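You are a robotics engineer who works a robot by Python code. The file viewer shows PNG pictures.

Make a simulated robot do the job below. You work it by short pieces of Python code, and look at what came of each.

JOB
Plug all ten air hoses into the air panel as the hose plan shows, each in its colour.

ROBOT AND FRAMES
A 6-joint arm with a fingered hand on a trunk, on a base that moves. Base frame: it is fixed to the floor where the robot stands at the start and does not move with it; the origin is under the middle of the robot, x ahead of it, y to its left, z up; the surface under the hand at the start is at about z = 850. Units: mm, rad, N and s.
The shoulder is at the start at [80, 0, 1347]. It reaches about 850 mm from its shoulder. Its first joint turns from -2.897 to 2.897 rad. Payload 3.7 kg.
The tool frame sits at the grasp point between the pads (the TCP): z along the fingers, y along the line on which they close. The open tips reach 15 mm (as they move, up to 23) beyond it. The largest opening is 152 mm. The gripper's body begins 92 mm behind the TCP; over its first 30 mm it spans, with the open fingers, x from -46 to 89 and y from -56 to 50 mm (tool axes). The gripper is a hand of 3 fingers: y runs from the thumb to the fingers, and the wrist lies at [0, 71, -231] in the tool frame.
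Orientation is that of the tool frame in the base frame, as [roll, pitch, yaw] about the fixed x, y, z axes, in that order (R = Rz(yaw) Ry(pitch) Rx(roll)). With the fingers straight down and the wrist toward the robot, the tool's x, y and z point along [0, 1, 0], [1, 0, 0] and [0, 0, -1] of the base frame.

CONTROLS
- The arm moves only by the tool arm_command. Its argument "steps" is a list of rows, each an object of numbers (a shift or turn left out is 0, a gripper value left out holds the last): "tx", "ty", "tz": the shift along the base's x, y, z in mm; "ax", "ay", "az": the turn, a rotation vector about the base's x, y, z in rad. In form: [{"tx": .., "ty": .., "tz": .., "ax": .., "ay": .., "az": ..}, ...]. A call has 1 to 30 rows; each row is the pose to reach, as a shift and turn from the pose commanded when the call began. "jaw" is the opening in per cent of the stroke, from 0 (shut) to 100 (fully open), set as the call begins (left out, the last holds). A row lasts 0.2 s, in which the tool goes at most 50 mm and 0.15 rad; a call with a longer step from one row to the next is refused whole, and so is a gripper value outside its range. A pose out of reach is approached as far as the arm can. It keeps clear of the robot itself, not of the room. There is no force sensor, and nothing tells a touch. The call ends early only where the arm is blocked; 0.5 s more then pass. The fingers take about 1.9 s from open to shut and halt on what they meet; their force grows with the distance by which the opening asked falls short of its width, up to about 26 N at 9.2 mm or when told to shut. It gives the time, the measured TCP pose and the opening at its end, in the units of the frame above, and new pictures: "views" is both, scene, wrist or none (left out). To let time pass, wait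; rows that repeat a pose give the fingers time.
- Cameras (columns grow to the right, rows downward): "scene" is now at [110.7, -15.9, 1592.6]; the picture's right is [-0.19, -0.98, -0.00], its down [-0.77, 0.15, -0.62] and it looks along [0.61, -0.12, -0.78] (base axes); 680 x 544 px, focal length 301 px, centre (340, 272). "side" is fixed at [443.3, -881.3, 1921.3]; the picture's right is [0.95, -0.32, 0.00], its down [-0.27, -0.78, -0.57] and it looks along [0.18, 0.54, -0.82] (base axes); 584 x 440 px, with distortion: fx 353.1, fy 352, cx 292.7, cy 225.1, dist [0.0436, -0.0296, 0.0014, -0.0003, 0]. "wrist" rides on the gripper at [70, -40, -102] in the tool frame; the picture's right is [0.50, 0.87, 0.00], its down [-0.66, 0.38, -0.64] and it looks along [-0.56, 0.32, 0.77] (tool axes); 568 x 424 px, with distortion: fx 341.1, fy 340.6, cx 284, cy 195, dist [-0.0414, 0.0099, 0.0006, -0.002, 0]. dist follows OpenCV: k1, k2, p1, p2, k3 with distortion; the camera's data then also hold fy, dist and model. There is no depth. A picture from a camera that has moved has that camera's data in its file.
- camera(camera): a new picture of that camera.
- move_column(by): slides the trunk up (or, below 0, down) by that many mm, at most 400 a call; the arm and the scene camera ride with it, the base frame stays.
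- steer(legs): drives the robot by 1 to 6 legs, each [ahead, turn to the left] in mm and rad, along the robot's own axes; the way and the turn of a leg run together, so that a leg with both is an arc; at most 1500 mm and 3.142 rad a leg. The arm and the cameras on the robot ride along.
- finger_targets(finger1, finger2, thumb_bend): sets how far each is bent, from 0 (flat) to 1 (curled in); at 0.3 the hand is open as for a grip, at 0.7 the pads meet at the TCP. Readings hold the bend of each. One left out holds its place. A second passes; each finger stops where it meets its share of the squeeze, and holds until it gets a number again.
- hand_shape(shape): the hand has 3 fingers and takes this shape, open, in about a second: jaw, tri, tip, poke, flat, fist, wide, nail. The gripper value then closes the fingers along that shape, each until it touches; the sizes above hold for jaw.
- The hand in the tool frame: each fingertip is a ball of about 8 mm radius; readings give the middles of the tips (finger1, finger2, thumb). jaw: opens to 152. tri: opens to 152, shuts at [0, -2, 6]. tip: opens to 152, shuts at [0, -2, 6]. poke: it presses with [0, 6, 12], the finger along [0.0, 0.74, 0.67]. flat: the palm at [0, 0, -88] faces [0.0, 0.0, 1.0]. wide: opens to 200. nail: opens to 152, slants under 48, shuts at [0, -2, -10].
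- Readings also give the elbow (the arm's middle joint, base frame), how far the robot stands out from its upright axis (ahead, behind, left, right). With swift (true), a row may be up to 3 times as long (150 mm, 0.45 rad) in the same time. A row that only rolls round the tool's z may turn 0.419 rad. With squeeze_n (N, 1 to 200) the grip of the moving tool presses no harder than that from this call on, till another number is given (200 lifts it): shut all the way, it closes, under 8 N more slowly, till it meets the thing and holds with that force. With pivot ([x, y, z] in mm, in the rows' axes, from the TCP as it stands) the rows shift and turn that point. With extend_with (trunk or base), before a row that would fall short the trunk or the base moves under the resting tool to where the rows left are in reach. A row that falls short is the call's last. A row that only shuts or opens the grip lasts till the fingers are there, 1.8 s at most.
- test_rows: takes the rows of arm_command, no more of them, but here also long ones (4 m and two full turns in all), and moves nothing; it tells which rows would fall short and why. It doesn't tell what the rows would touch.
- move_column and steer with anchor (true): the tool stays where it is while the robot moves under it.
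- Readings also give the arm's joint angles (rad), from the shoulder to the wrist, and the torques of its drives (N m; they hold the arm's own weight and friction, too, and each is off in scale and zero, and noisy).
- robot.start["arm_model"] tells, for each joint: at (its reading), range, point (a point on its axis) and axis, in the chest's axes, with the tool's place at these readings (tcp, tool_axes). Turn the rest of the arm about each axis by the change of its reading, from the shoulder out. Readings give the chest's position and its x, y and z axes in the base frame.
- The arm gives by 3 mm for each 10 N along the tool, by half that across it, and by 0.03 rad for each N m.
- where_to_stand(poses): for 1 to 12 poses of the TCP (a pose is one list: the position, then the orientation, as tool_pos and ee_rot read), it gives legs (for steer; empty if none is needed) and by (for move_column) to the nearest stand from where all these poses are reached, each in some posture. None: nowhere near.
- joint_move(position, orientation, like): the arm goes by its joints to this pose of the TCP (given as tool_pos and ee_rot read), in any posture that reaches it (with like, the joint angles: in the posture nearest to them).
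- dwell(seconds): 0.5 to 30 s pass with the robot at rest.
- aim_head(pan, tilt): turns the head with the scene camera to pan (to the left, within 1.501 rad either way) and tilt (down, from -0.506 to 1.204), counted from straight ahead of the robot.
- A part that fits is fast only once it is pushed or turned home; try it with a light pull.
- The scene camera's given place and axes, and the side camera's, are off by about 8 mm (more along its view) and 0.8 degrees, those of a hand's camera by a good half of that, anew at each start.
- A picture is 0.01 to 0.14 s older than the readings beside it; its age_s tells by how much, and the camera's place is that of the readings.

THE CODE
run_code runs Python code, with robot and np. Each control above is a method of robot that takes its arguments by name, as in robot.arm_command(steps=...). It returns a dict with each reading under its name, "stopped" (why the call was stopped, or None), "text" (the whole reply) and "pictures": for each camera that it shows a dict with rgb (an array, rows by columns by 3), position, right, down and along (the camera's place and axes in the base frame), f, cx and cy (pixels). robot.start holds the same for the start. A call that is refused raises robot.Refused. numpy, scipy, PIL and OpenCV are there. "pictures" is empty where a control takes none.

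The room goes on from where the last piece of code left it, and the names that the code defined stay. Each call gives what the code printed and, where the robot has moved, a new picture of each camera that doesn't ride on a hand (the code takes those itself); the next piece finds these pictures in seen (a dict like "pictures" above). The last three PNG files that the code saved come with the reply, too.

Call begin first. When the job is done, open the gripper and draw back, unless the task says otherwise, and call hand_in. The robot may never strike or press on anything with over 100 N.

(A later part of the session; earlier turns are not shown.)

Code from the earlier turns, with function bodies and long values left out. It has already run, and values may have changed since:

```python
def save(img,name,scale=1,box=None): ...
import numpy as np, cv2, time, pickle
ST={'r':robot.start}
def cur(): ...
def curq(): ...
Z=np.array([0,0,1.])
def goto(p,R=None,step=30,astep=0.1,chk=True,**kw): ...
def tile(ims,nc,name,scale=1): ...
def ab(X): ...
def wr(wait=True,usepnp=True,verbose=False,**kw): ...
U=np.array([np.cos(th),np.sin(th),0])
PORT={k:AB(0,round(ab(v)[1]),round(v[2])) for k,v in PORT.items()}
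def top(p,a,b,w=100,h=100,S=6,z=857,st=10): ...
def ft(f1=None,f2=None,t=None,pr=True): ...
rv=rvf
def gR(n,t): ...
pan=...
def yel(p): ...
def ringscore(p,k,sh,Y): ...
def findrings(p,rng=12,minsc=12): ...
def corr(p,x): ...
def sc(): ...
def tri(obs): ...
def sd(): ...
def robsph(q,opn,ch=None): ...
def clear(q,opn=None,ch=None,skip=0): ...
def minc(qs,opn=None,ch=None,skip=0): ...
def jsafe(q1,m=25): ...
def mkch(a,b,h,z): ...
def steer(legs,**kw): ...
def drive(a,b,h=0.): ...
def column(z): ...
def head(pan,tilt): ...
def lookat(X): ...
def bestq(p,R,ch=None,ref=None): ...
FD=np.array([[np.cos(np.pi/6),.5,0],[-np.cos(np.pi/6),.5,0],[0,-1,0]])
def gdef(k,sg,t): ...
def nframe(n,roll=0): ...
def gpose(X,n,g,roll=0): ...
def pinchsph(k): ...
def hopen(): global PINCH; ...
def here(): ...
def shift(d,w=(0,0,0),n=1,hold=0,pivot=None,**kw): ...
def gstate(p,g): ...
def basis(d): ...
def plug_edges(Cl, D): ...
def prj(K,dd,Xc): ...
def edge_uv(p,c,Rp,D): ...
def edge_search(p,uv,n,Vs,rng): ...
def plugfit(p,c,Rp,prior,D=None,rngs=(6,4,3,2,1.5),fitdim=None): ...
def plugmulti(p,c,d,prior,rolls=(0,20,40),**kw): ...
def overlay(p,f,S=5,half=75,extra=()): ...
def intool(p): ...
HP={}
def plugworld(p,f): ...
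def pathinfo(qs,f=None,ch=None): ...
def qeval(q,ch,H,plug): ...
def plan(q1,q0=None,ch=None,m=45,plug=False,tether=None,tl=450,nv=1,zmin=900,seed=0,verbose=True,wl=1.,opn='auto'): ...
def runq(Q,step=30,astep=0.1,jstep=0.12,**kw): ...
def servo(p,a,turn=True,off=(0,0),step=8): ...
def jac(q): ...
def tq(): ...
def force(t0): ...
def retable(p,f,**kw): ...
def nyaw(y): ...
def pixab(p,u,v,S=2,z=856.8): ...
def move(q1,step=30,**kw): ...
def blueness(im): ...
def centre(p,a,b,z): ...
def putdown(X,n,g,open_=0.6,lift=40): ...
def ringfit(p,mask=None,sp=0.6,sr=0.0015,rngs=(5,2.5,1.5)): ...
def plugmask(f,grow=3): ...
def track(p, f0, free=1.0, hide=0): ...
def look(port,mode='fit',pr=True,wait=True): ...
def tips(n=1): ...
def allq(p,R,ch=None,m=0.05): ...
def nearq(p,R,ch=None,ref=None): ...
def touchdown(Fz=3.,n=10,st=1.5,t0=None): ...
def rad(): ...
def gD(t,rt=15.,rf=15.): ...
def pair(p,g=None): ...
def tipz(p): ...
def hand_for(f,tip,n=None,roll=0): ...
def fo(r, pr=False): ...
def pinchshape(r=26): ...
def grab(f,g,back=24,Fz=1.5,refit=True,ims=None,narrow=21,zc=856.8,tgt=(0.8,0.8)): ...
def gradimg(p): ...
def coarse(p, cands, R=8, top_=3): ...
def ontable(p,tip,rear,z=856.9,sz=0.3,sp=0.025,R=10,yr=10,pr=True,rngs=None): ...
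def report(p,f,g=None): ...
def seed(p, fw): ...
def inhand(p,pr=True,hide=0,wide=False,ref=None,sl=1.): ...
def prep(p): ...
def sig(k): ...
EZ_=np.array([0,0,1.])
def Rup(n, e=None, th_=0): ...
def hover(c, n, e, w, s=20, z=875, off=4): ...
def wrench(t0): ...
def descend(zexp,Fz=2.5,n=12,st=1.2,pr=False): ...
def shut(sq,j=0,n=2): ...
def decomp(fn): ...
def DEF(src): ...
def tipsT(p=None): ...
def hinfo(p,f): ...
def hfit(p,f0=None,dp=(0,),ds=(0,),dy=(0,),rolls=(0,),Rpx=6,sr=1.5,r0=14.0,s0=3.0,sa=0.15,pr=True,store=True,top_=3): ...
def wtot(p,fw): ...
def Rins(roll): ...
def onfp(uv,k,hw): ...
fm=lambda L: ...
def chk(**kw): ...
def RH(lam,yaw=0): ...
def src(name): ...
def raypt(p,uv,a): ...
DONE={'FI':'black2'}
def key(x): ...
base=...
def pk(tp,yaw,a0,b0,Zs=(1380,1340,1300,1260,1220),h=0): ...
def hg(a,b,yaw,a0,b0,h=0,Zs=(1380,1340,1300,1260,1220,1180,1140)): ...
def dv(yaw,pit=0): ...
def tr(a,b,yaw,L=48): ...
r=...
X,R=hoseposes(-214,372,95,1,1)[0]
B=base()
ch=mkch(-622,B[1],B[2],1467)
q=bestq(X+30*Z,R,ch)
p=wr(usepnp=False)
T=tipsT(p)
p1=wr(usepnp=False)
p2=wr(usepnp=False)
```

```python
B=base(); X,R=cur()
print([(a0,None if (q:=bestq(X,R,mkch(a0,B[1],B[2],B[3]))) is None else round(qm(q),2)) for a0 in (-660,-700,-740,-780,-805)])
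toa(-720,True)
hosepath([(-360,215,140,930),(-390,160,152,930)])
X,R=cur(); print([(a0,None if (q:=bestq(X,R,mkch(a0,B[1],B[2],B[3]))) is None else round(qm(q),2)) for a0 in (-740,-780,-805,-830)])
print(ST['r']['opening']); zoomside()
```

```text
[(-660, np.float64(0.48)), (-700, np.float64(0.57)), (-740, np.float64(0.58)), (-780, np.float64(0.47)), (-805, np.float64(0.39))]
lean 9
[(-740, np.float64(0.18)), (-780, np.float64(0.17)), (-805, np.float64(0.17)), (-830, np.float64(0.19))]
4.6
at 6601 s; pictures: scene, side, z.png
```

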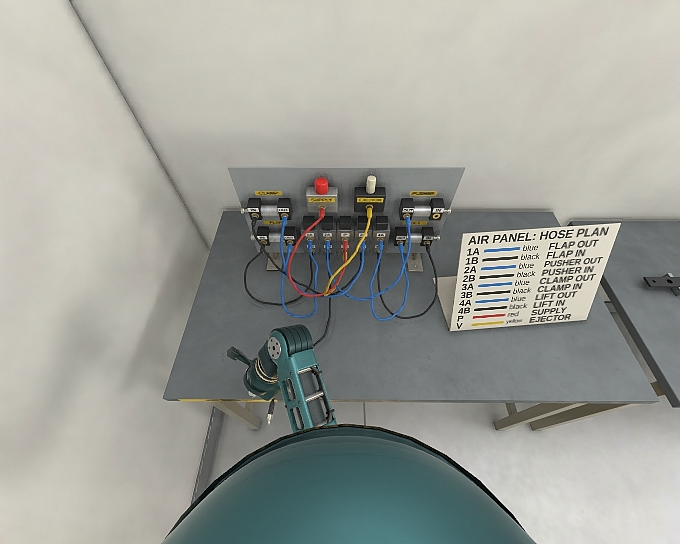

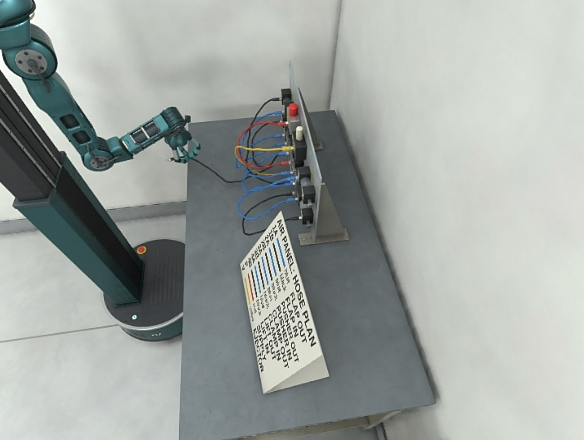

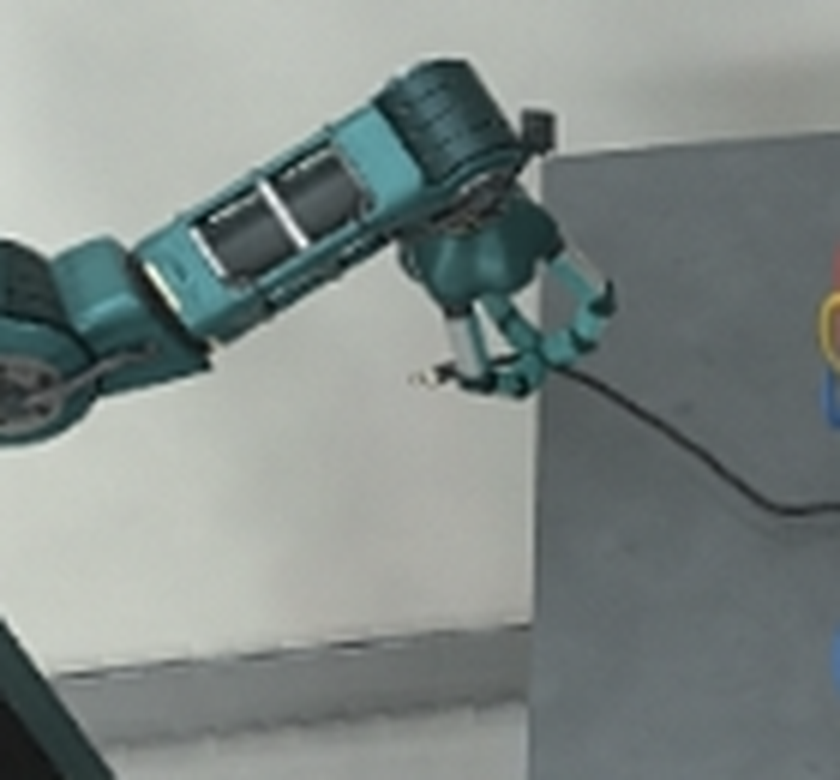

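```python
toa(-815,True)
ps,c=hoseplan([(-405,100,165,932),(-412,40,180,935),(-402,-30,196,935),(-380,-95,212,935),(-340,-175,238,930)],1,1,None,curq()); print(c)
r=via(ps,go=False); print(r[0],minc(r[1][1:],12),min(selfclr(q) for q in r[1]))
if r[0]:
    via(ps,step=11,astep=0.06)
p2=wr(usepnp=False); save(p2['rgb'],'b.png',1.0); zoomside(); print(ST['r']['opening'])
```

```text
1000000000.0
Traceback (most recent call last):
  File "code750", line 3, in <module>
    r=via(ps,go=False); print(r[0],minc(r[1][1:],12),min(selfclr(q) for q in r[1]))
TypeError: 'NoneType' object is not iterable
at 6605 s; pictures: scene, side
```

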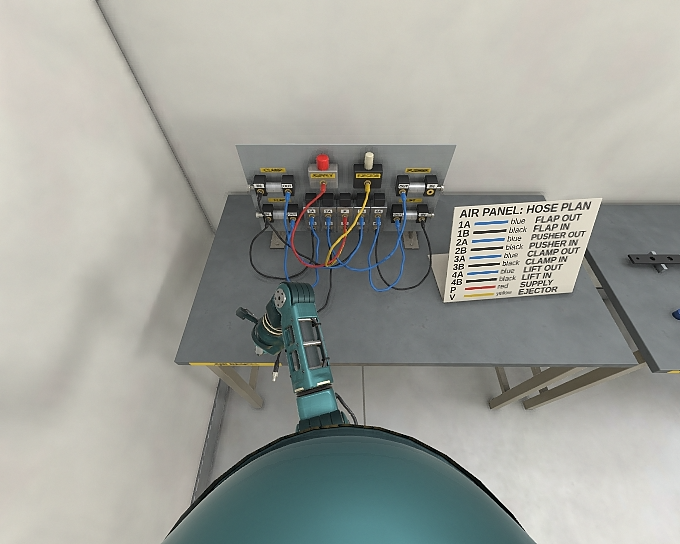

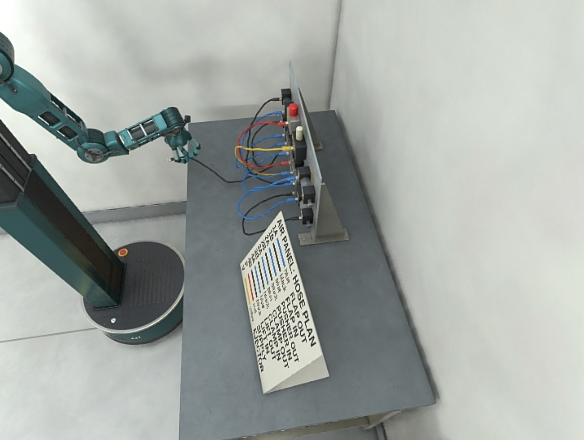

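```python
B=base()
for a0 in (B[0],-860,-900):
  for z in (935,915):
    ch=mkch(a0,B[1],B[2],B[3]); qp=bestq(*cur(),ch); out=[]
    for (a,b,yw) in [(-405,100,165),(-412,40,180),(-402,-30,196),(-380,-95,212),(-340,-175,238)]:
        X,R=hoseposes(a,b,yw,1,1,(z,))[0]; r=leanpose(X,R,qp,ch,tmax=54)
        out.append(None if r is None else (r[3],round(float(r[0]),2)))
        if r: qp=r[2]
    print(round(a0),z,out)
```

```text
-815 935 [(27, 0.2), (36, 0.19), (45, 0.14), (45, 0.25), (27, 0.19)]
-815 915 [(18, 0.12), (36, 0.18), (36, 0.15), (36, 0.17), (18, 0.15)]
-860 935 [(27, 0.21), (36, 0.19), (45, 0.27), (36, 0.12), (9, 0.12)]
-860 915 [(18, 0.14), (36, 0.26), (36, 0.16), (36, 0.2), (9, 0.18)]
-900 935 [(18, 0.11), (36, 0.21), (36, 0.12), (36, 0.16), (18, 0.24)]
-900 915 [(9, 0.1), (27, 0.12), (36, 0.19), (36, 0.23), (18, 0.23)]
at 6605 s; pictures: none, as the robot has not moved
```

```python
ps,c=hoseplan([(-405,100,165,918),(-412,40,180,917),(-402,-30,196,915),(-380,-95,212,916),(-340,-175,238,920)],1,1,None,curq()); print(c)
r=via(ps,go=False); print(r[0],minc(r[1][1:],12),min(selfclr(q) for q in r[1]))
print([np.round(pan(R@np.cross(EZ_,FD[1])),2).tolist() for X,R in ps])
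if r[0] and minc(r[1][1:],12)[0]>15:
    via(ps,step=11,astep=0.06)
p2=wr(usepnp=False); save(p2['rgb'],'b.png',1.0); zoomside(); print(ST['r']['opening'])
```

```text
144
True (np.float64(43.669959306576175), 'table') 58.78322944451959
[[-0.92, 0.26, -0.3], [-0.81, 0.0, -0.59], [-0.78, -0.28, -0.57], [-0.69, -0.53, -0.5], [-0.5, -0.85, -0.16]]
4.4
at 6614 s; pictures: scene, side, b.png, z.png
```

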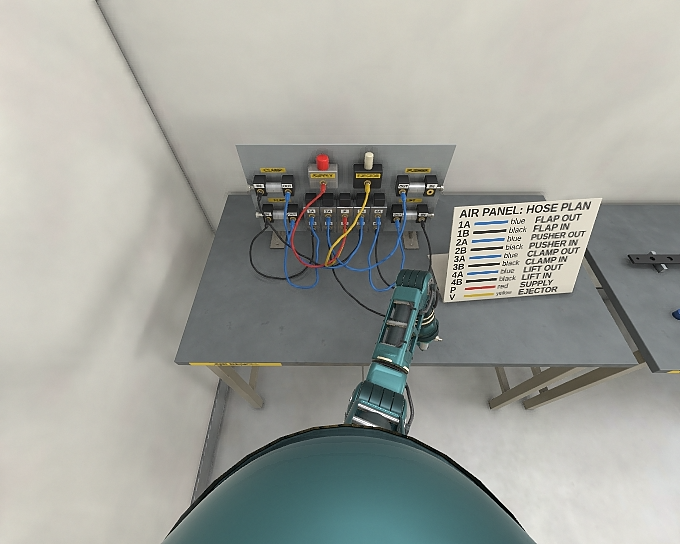

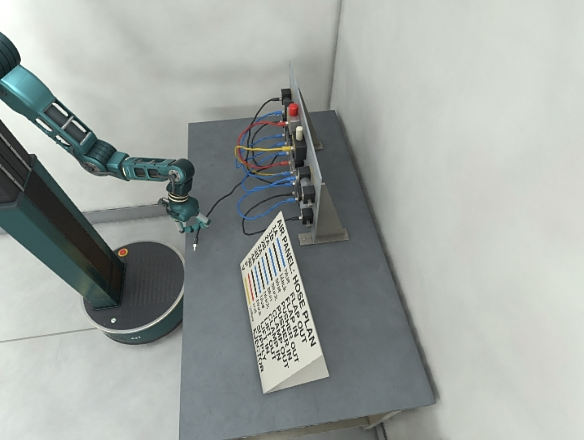

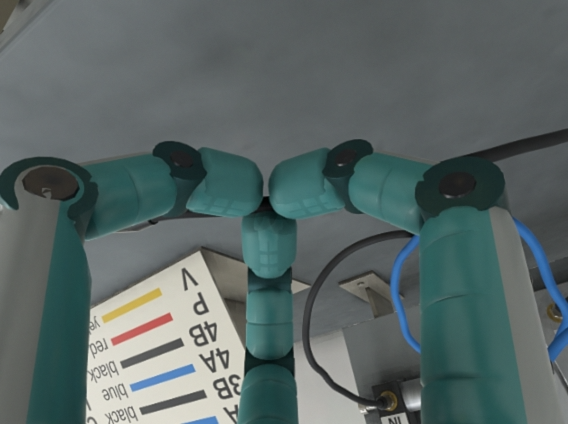

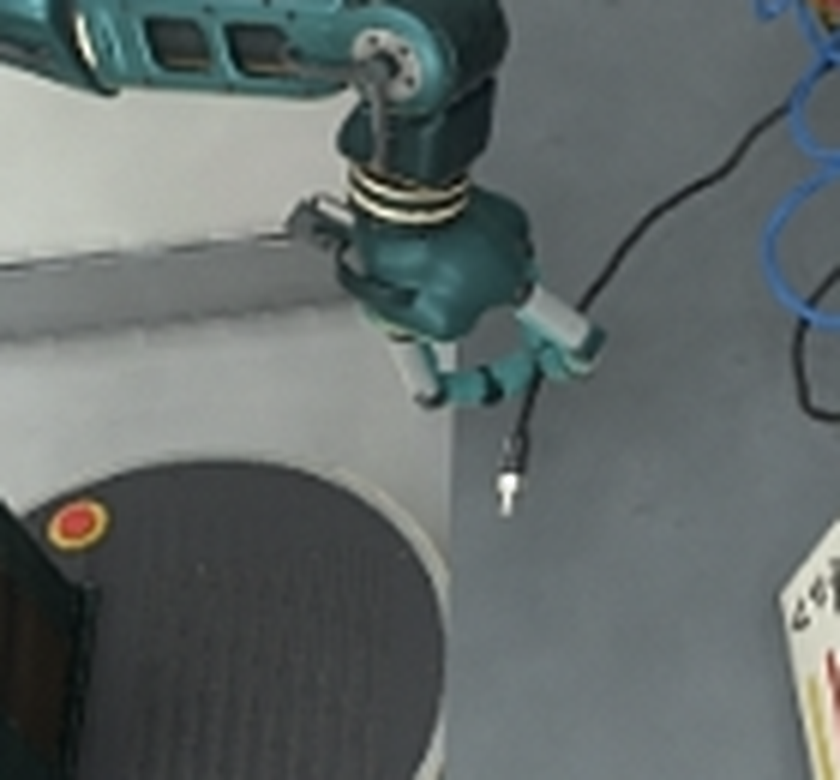

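```python
hosepath([(-332,-172,234,895),(-318,-160,232,857)],step=8)
p1=wr(usepnp=False)
hosedrop()
p2=wr(usepnp=False); tile([p1['rgb'],p2['rgb']],2,'b.png',1.0)
save(top(p2,-350,-220,220,160,4,z=856,st=10),'a.png',1); zoomside()
```

```text
lean 9
at 6622 s; pictures: scene, side, b.png, a.png, z.png
```

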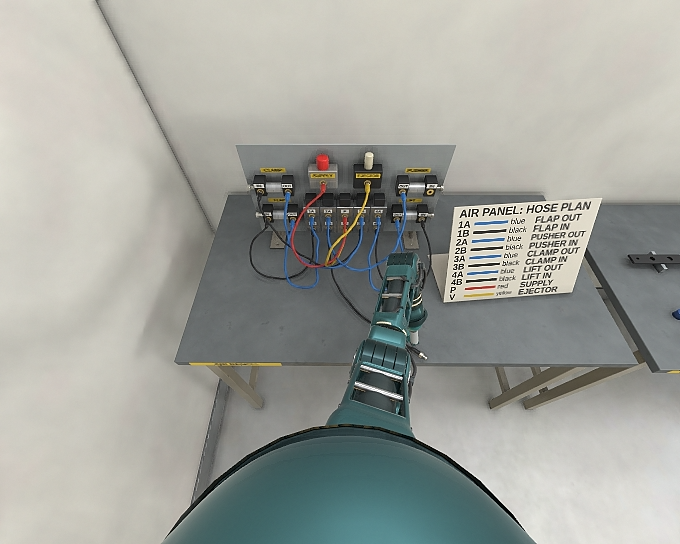

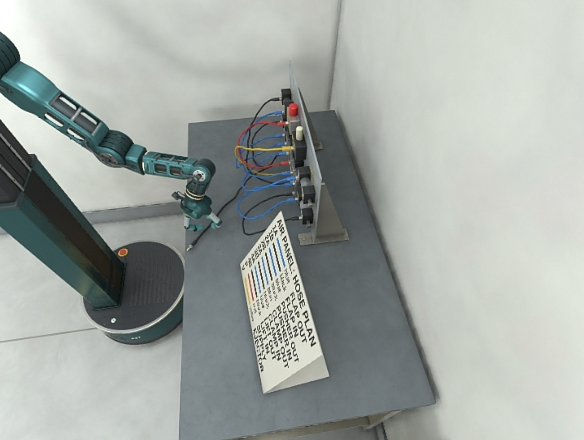

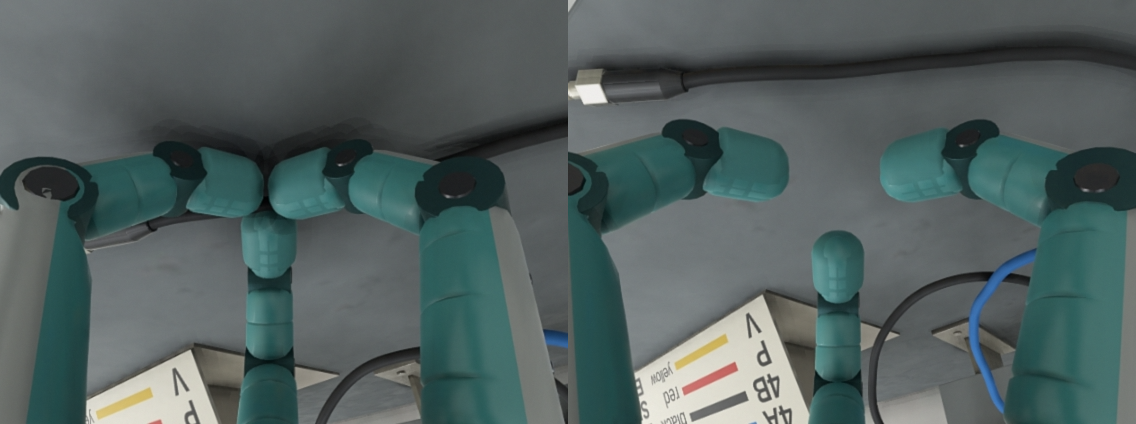

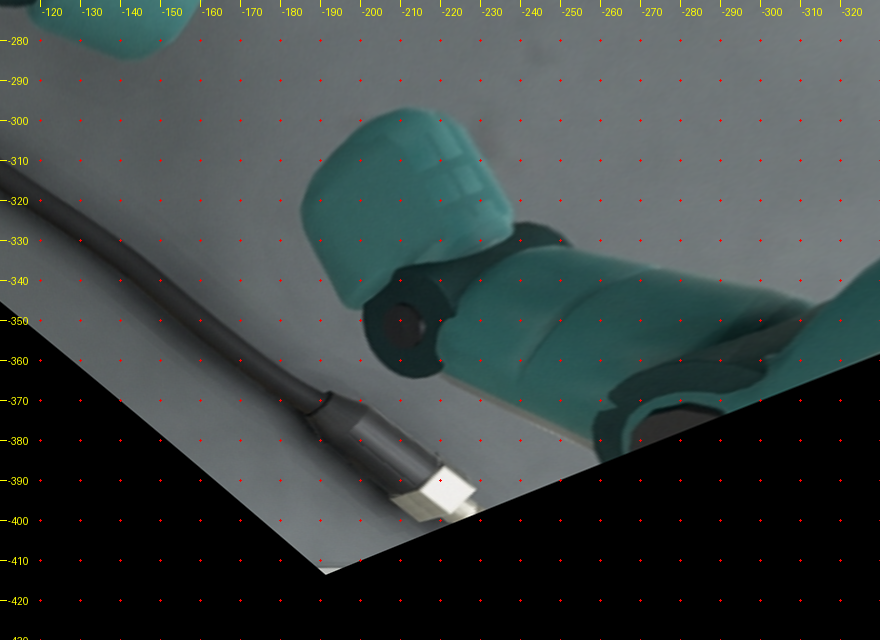

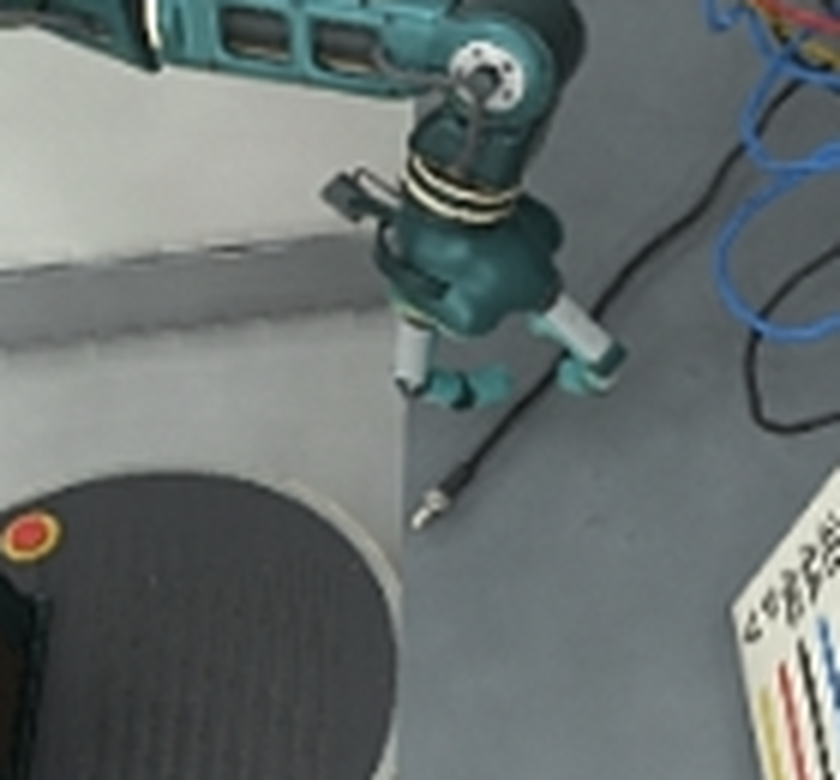

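```python
tip,rear=(-405,-233),(-372,-191)
picksearch(tip,rear,As=(-820,-790,-760),Bs=(-200,-250,-290,-330),Zs=(1467,),gs='B',top_=12)
for ro in (-10,0,10,20):
    print(ro,[ (b0,a0,float(np.round(insmarg('PI',ro,mkch(a0,b0,0,1467)),2))) for b0 in (-200,-250,-290) for a0 in (-780,-760)])
print(nomclr('PI',list(DONE),rolls=(-30,-20,-10,0,10,20,30)))
print(src('fingcard'))
```

```text
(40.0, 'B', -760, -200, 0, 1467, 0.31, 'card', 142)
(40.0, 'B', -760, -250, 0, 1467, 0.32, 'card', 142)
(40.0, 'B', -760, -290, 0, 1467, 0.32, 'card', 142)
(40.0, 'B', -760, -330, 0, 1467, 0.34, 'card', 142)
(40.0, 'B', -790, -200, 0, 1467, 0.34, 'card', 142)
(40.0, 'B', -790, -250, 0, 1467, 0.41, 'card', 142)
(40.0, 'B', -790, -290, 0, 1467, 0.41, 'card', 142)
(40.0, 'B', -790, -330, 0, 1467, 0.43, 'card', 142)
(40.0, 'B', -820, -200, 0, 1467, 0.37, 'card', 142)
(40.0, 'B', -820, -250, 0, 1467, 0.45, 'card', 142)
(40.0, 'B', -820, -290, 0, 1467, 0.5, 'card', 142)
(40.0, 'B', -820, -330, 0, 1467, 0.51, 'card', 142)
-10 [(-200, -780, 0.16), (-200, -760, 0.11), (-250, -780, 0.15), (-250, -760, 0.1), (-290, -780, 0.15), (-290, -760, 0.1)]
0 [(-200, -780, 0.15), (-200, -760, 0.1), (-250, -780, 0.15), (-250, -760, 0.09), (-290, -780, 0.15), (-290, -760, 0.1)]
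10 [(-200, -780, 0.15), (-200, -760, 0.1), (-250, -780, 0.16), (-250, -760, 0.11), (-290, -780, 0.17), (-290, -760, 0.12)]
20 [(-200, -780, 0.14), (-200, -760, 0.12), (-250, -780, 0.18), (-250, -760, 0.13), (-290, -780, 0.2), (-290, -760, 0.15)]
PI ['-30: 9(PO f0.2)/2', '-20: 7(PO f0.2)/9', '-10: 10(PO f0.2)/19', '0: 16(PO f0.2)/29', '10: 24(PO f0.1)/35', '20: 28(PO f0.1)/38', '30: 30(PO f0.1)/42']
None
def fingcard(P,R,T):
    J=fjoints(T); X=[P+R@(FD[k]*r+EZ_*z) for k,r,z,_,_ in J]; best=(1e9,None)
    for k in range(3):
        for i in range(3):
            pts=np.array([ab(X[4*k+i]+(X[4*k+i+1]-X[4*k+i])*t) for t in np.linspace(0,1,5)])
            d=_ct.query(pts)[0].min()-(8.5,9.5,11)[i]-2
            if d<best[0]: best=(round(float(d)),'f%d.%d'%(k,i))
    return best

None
at 6622 s; pictures: none, as the robot has not moved
```

```python
TT=np.array([[15.7,8.1,-8.0],[-9.0,5.4,-10.4],[0,-74,7.7]]); TT2=np.array([[15.7,8.1,-8.0],[-9.0,5.4,-10.4],[0,-53,2.]]); TO=np.array([[27,15.5,-1.],[-27,15.5,-1.],[0,-74,7.7]])
for ro in (-10,-5,0,5,10,20):
    out=[]
    for lam,a,dz in ((40,-18,-28),(50,-25,-15),(60,-12,-8),(60,-45,-8),(60,-70,-5),(57,-120,20)):
        R=rv(U*np.radians(ro))@RH(lam,0); P=PORT['PI']+a*U+rv(U*np.radians(ro))@(dz*Z)
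        q=bestq(P,R,mkch(-770,-260,0,1467))
        out.append((fingcard(P,R,TT)[0],fingcard(P,R,TO)[0],fingcard(P,R,TT)[1],None if q is None else round(clear(q,12,mkch(-770,-260,0,1467))['card'])))
    print(ro,out)
```

```text
-10 [(28, 28, 'f2.0', None), (29, 29, 'f2.0', 32), (27, 27, 'f2.0', 32), (22, 25, 'f1.1', 22), (20, 15, 'f1.1', 23), (54, 47, 'f2.0', 50)]
-5 [(35, 35, 'f1.2', None), (31, 35, 'f1.2', 29), (33, 34, 'f1.2', 29), (19, 22, 'f1.1', 18), (17, 12, 'f1.1', 20), (58, 44, 'f2.0', 48)]
0 [(31, 33, 'f1.2', 26), (27, 30, 'f1.2', 26), (29, 31, 'f1.2', 27), (15, 18, 'f1.1', 14), (14, 8, 'f1.1', 17), (56, 41, 'f1.1', 47)]
5 [(28, 29, 'f1.2', 22), (23, 26, 'f1.2', 22), (25, 26, 'f1.2', 24), (11, 15, 'f1.1', 10), (11, 3, 'f1.1', 15), (53, 39, 'f1.1', 45)]
10 [(25, 25, 'f1.2', None), (19, 21, 'f1.2', 18), (21, 22, 'f1.2', 20), (7, 11, 'f1.1', 7), (8, -1, 'f1.1', 13), (51, 36, 'f1.1', 43)]
20 [(18, 18, 'f1.2', None), (11, 13, 'f1.2', 10), (12, 13, 'f1.2', 12), (1, 1, 'f1.2', -1), (2, -10, 'f1.1', 10), (46, 32, 'f1.1', 40)]
at 6622 s; pictures: none, as the robot has not moved
```

```python
with loops(): gostand(-795,-255,1467)
print(base())
with loops(): p,fw=gohover(tip,rear,'B')
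save(p['rgb'],'a.png',1.2); save(top(p,-385,-210,120,100,6,z=856.6,st=10),'b.png',1)
```

```text
plan ok True min clr 33 len 254 zmax 1062 
base [-1045.642  -118.894    -0.493  1465.8  ]
base [-793.795 -254.802    0.006 1466.1  ]
(np.float64(-793.7954352964962), np.float64(-254.8021810727368), np.float64(0.005753781456823148), np.float64(1466.1))
plan ok True min clr 42 len 171 zmax 1062 
table plug c [-396.6 -219.1  856.8] yaw -129.7 pitch 2.0 score 0.82 n 68 [0.74, 0.77, 0.91, 0.82]
at 6656 s; pictures: scene, side, a.png, b.png
```

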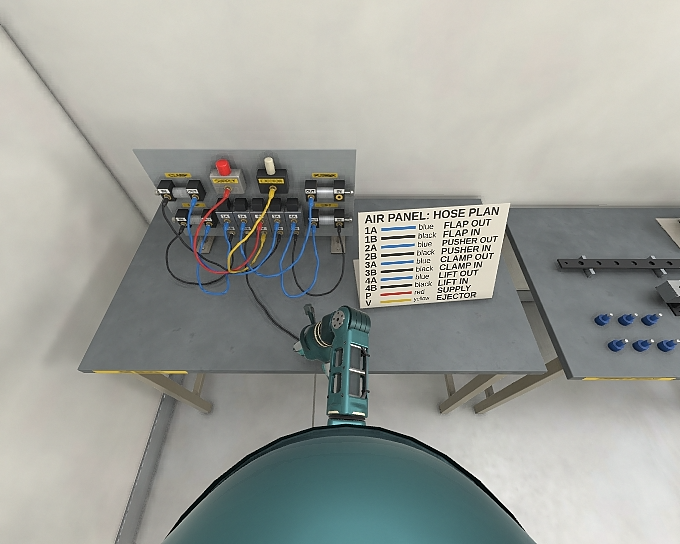

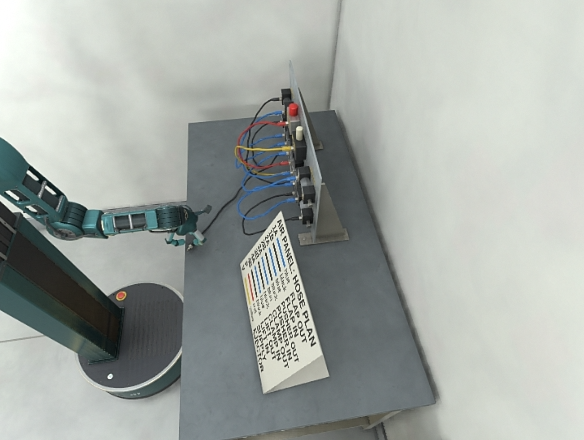

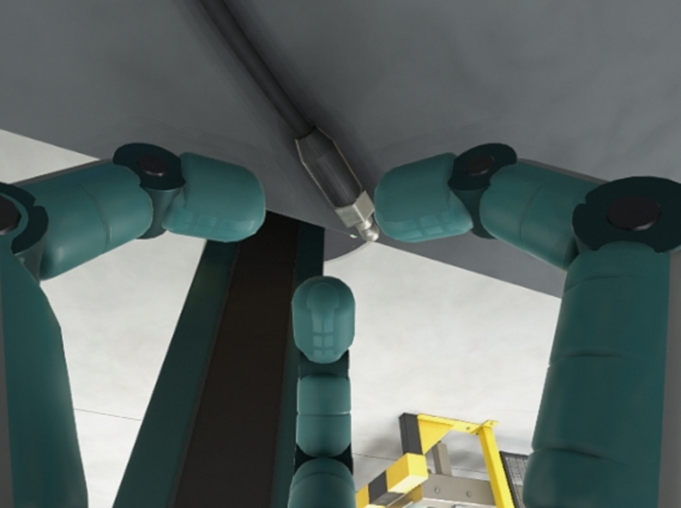

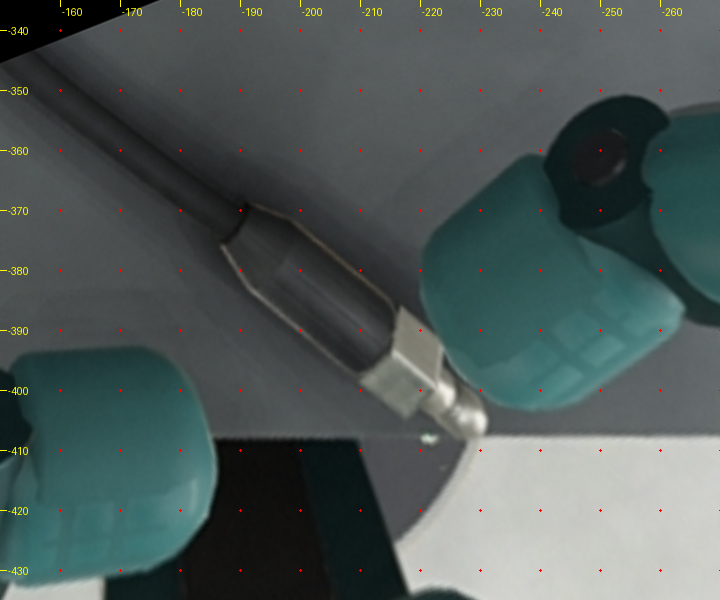

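```python
p,f=dopick(fw,s=24.5); HP['f']=f; pins(p); save(p['rgb'],'b.png',1.3)
```

```text
touch at cmd z 844.9 [-0.1  0.3 -5. ]
tcp z 846.8
opening 15.7 [[16.1, 8.7, -10.7], [-13.0, 8.5, -9.9], [-0.5, -14.3, -9.8]]
opening 12.0 [[15.0, 8.7, -9.7], [-9.6, 5.2, -11.5], [-0.4, -11.8, -11.7]]
opening 9.6 [[15.0, 8.7, -9.7], [-7.3, 4.8, -12.4], [-0.1, -10.5, -12.5]]
hand: pivot -3.3 side 5.7 s 29.5 out 4.0 offw 3.3 | tips s [27.7 22.  38.8] r [11.4 11.6 11.8] score 0.74 n 47 [0.68, 0.89, 0.61, 0.39]
pinch s 24.8
at 6667 s; pictures: scene, side, b.png
```

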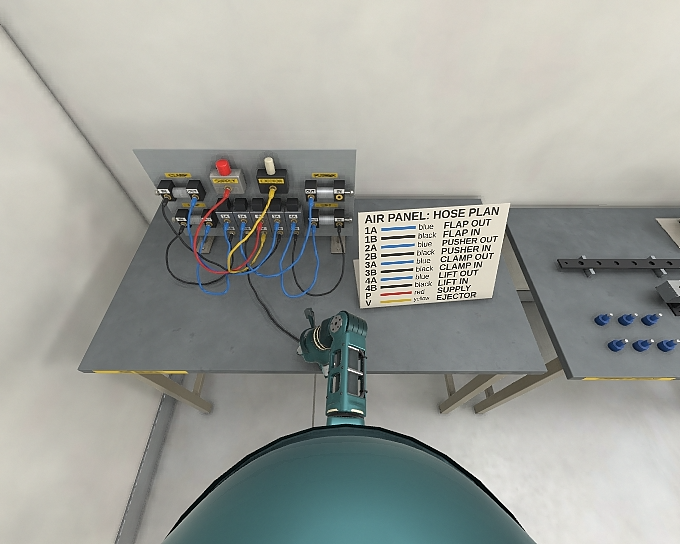

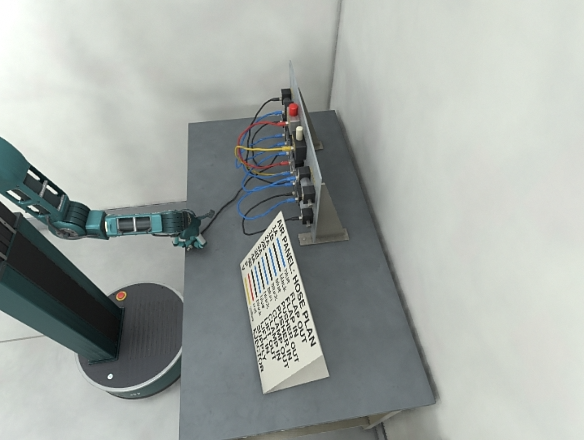

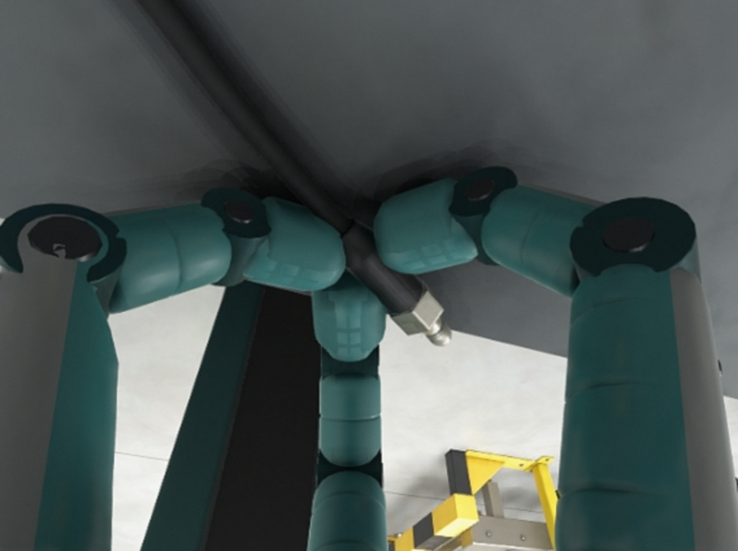

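```python
roll=-4
Rp=rv(U*np.radians(roll))@RH(57,0)
w=[((-378,-198,900),dv(-126,0)),((-365,-200,975),dv(-102,15)),((-320,-212,1055),dv(-70,20)),((-230,-228,1122),dv(-32,10)),((-122,-236,1136),dv(0,0))]
with loops(): ps=plugplan(w,dev=(0,15,30),cm=15,last=Rp)
if ps:
    r=via(ps,go=False); print(r[0]); 
    with loops(): print(minc(r[1][5:],12))
    print(min(clear(q,12)['card'] for q in r[1]))
```

```text
[-378. -198.  900.] dev 15 q [ 0.12 -0.09  1.77  0.8  -1.5   1.34] qm 0.27 z-axis [ 0.31  0.06 -0.95]
[-365. -200.  975.] dev 15 q [ 0.01 -0.16  2.09  0.57 -1.66  1.  ] qm 0.20 z-axis [ 0.6  -0.03 -0.8 ]
[-320. -212. 1055.] dev 0 q [ 0.16 -0.11  2.2   0.6  -1.78  0.41] qm 0.22 z-axis [ 0.83  0.15 -0.54]
[-230. -228. 1122.] dev 30 q [ 0.34  0.17  1.91  0.87 -1.8  -0.04] qm 0.21 z-axis [ 0.86  0.44 -0.26]
[-122. -236. 1136.] dev 0 q [-0.06  0.55  1.66 -0.09 -1.92  0.01] qm 0.09 z-axis [ 0.84 -0.04 -0.54]
True
(np.float64(40.658234047759606), 'table')
58.007452275517394
at 6667 s; pictures: none, as the robot has not moved
```

```python
via(ps[:3],step=11,astep=0.06)
p,f=hchk(); pins(p); save(p['rgb'],'b.png',1.2); zoomside()
```

```text
hand: pivot -2.0 side 4.9 s 29.9 out 2.7 offw 3.2 | tips s [29.  22.4 38.3] r [11.2 11.4 10.8] score 0.52 n 48 [0.58, 0.39, 0.61, 0.99]
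pinch s 25.7
at 6674 s; pictures: scene, side, b.png, z.png
```

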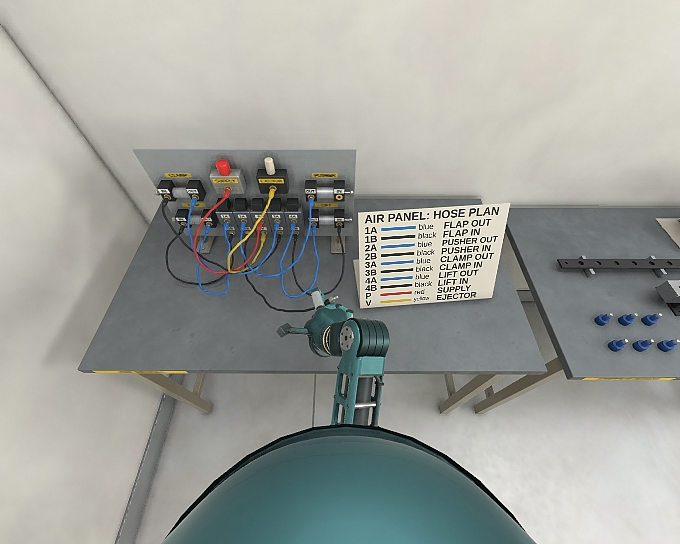

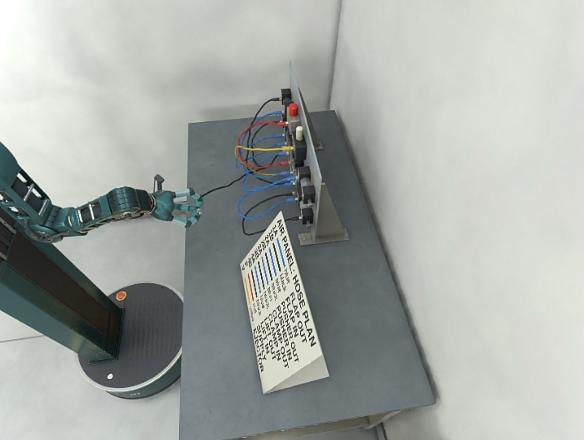

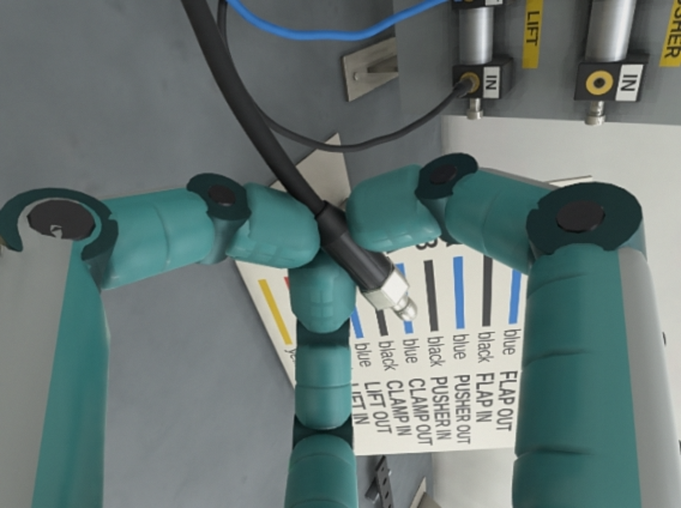

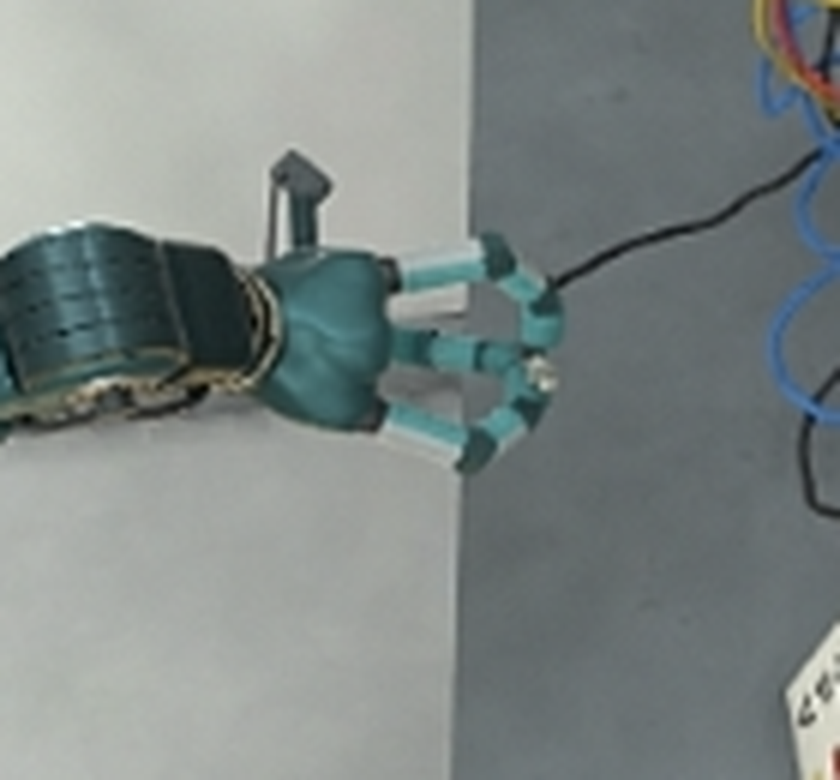

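```python
via(ps[3:],step=10,astep=0.05)
p,f=hchk(); pins(p); save(p['rgb'],'b.png',1.2); zoomside(); save(sc()['rgb'],'s.png',4,(150,140,400,330))
```

```text
hand: pivot -5.2 side 5.9 s 31.2 out 4.2 offw 2.2 | tips s [29.8 24.8 39. ] r [12.7 10.9 11.3] score 0.39 n 48 [0.24, 0.32, 0.7, 0.99]
pinch s 27.3
at 6681 s; pictures: scene, side, b.png, z.png, s.png
```

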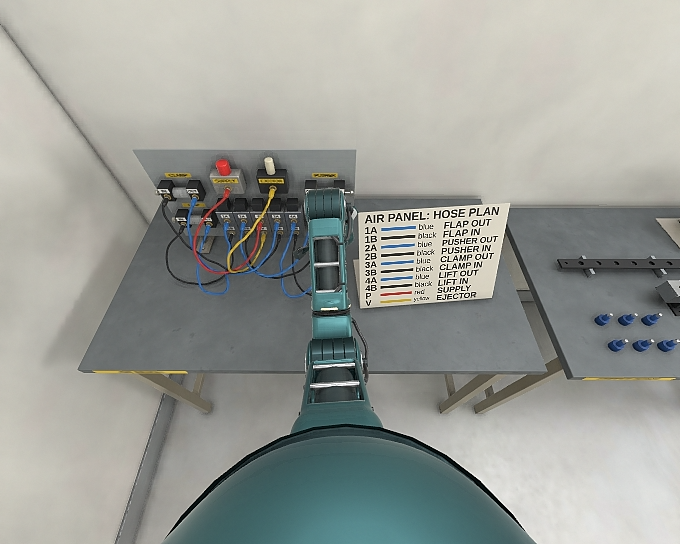

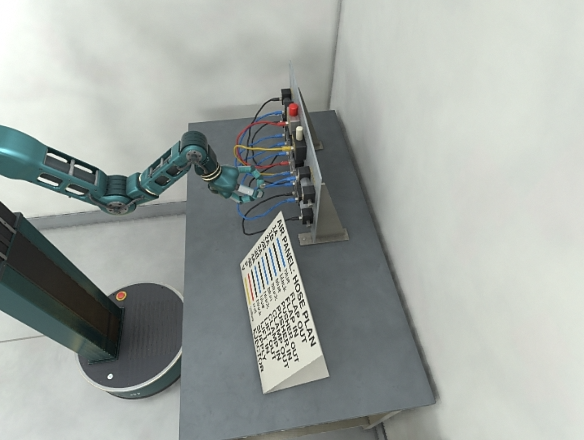

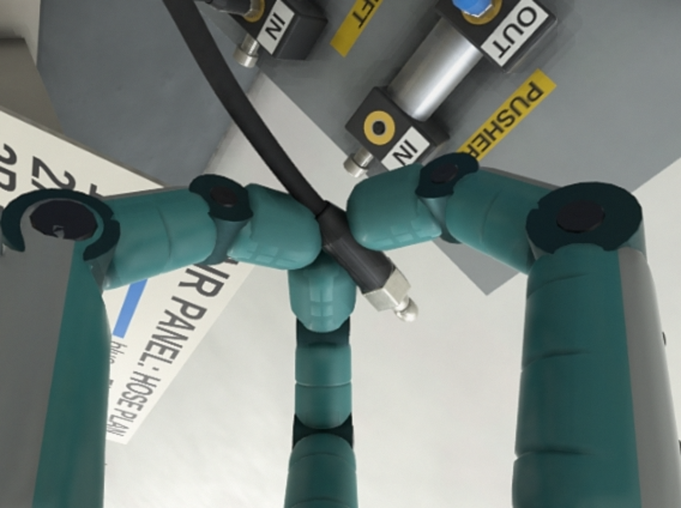

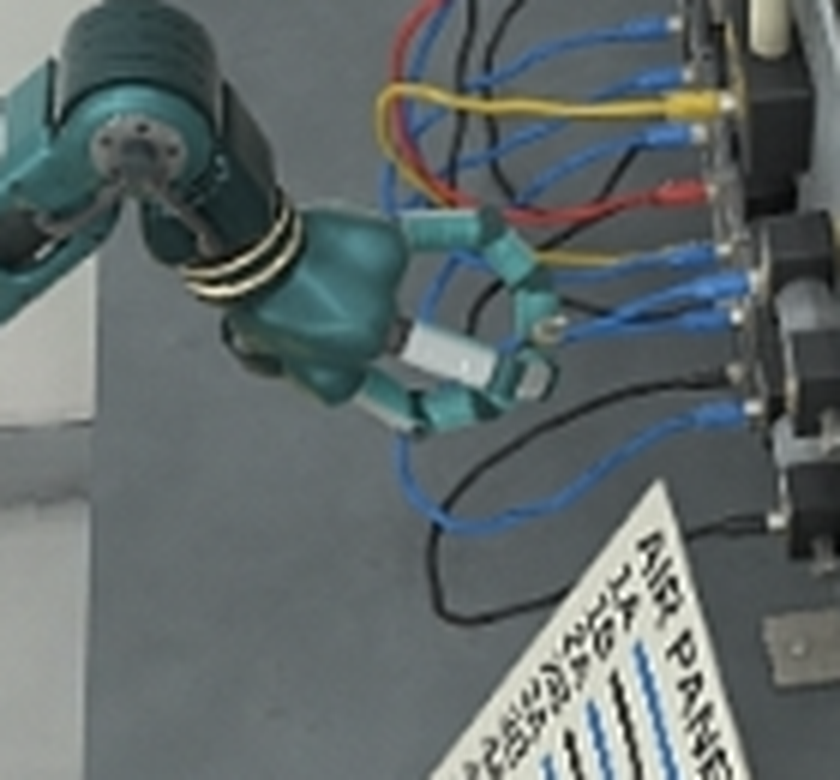

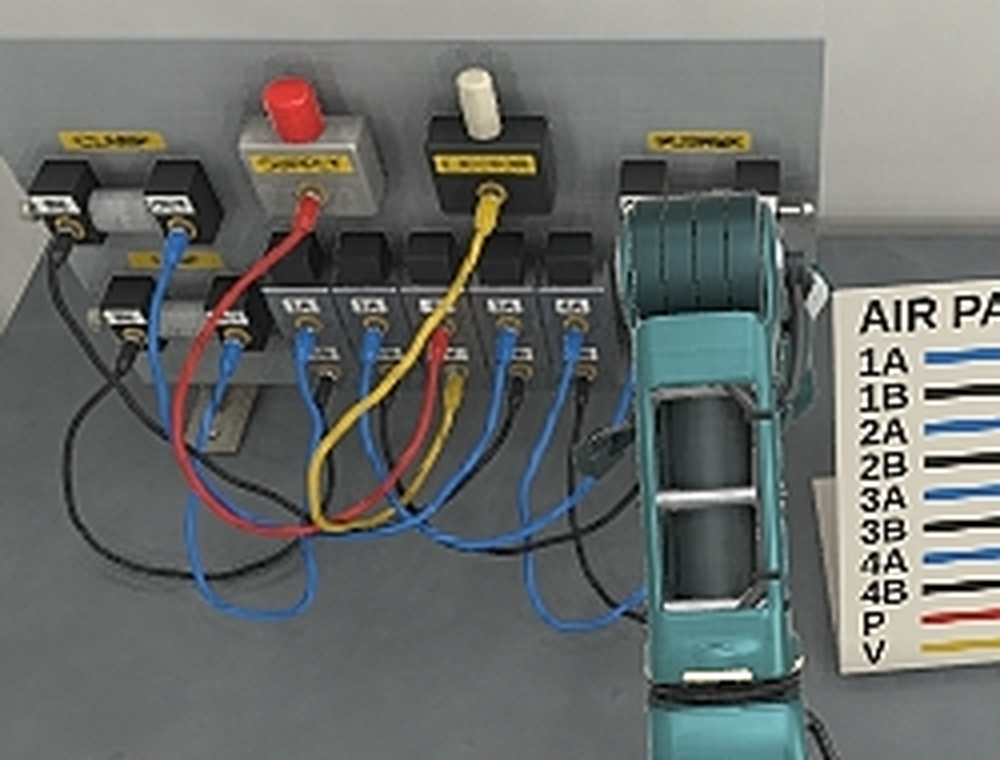

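```python
toa(-780,True)
p,f=topinch(t=0.42); HP['f']=f; save(p['rgb'],'b.png',1.2); save(f['ov'],'a.png',1.2)
o=beststand('PI',(-6,-3,0),lam0s=(40,42,44),As=range(-800,-745,5))
```

```text
opening 7.8 [[16.3, 8.5, -8.5], [-6.2, 3.7, -11.9], [0.2, -9.2, -12.4]]
{'thumb_bend': 0.42} bend [0.7, 0.75, 0.38] tips [[16.4, 9.1, -7.6], [-7.9, 5.5, -11.4], [-0.2, -53.7, 1.6]] open 49.9
pinch: phi 13.4 side -16.1 s 20.6 out -2.7 ox 0.9 gap 24.9 score 0.53
[(0.11, -770, 0, 44), (0.11, -770, -3, 44), (0.11, -770, -6, 44), (0.08, -770, -6, 42), (0.08, -775, -6, 44), (0.07, -770, 0, 42), (0.07, -770, -3, 42), (0.07, -775, 0, 44)]
at 6684 s; pictures: scene, side, b.png, a.png
```

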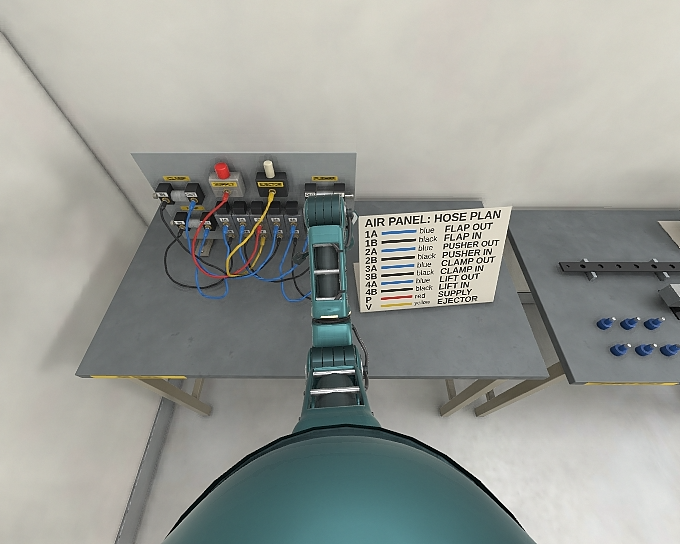

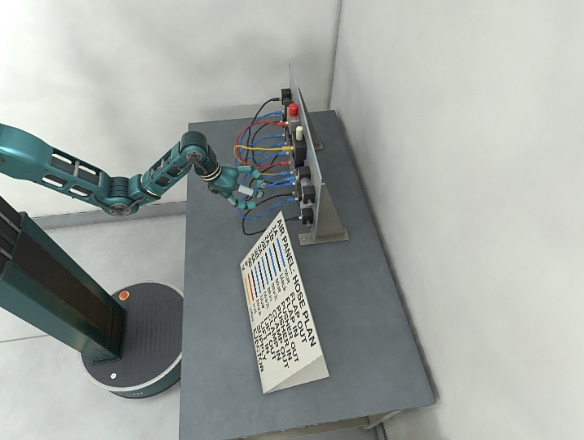

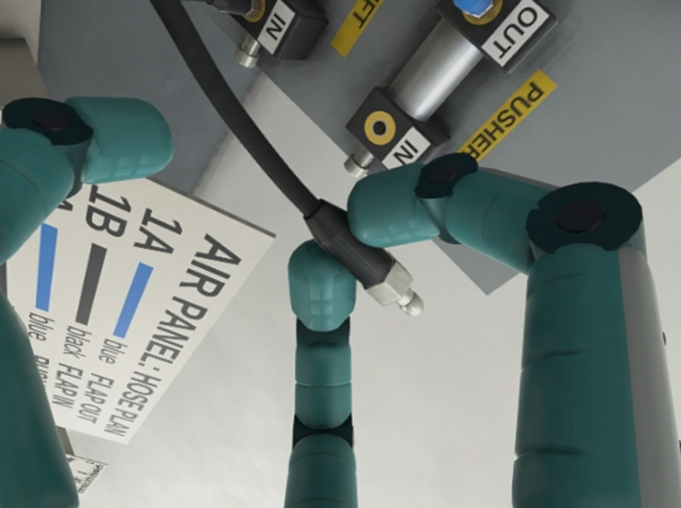

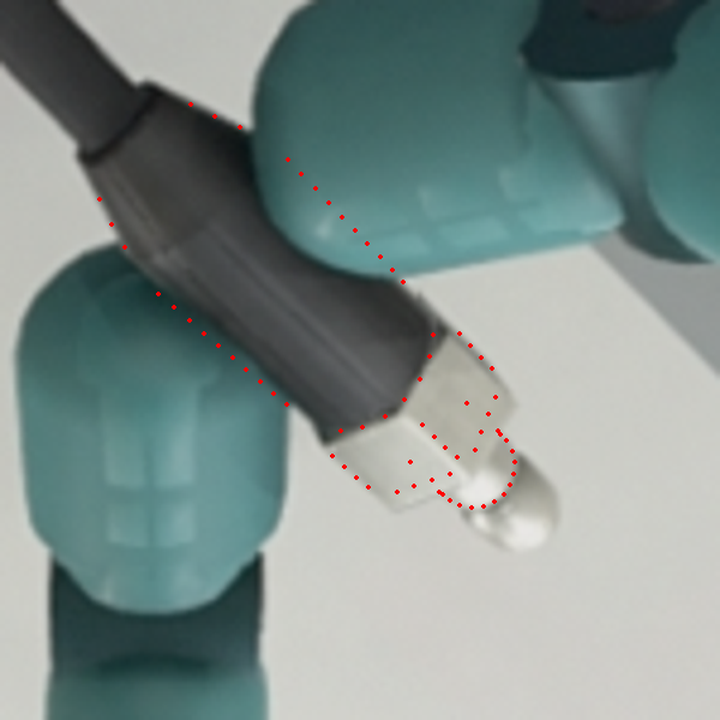

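```python
ft(t=0.3)
p=wr(usepnp=False); best=None
for ph in (-12,-6,0):
    for ds in (2,4):
        g=repiv(HP['f'],ph); g=dict(g); g['c']=g['c']+ds*g['d']+np.array([0,0,2.5])
        f1=pfit(p,g,1,store=False)
        if best is None or f1['score']>best['score']: best=f1
HP['f']=f=best; pinfo(f); save(f['ov'],'a.png',1.2)
o=beststand('PI',(-6,-3,0),lam0s=(40,42,44),As=range(-800,-745,5))
```

```text
{'thumb_bend': 0.3} bend [0.7, 0.75, 0.32] tips [[16.4, 9.1, -7.6], [-7.9, 5.5, -11.4], [0.8, -74.1, 6.8]] open 71.0
pinch: phi -0.7 side -12.0 s 23.8 out 1.7 ox -0.4 gap 24.9 score 0.44
pinch: phi -0.7 side -12.0 s 23.8 out 1.7 ox -0.4 gap 24.9 score 0.44
pinch: phi -0.5 side -12.1 s 23.8 out 1.6 ox -0.4 gap 24.9 score 0.45
pinch: phi -0.5 side -12.1 s 23.8 out 1.7 ox -0.4 gap 24.9 score 0.45
pinch: phi 0.1 side -12.2 s 23.8 out 1.5 ox -0.4 gap 24.9 score 0.45
pinch: phi 13.4 side -16.1 s 20.5 out -2.7 ox 0.9 gap 24.9 score 0.47
pinch: phi 13.4 side -16.1 s 20.5 out -2.7 ox 0.9 gap 24.9 score 0.47
[(0.11, -770, 0, 44), (0.11, -770, -3, 44), (0.11, -770, -6, 44), (0.08, -770, -6, 42), (0.08, -775, -6, 44), (0.07, -770, 0, 42), (0.07, -770, -3, 42), (0.07, -775, 0, 44)]
at 6686 s; pictures: scene, side, a.png
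```

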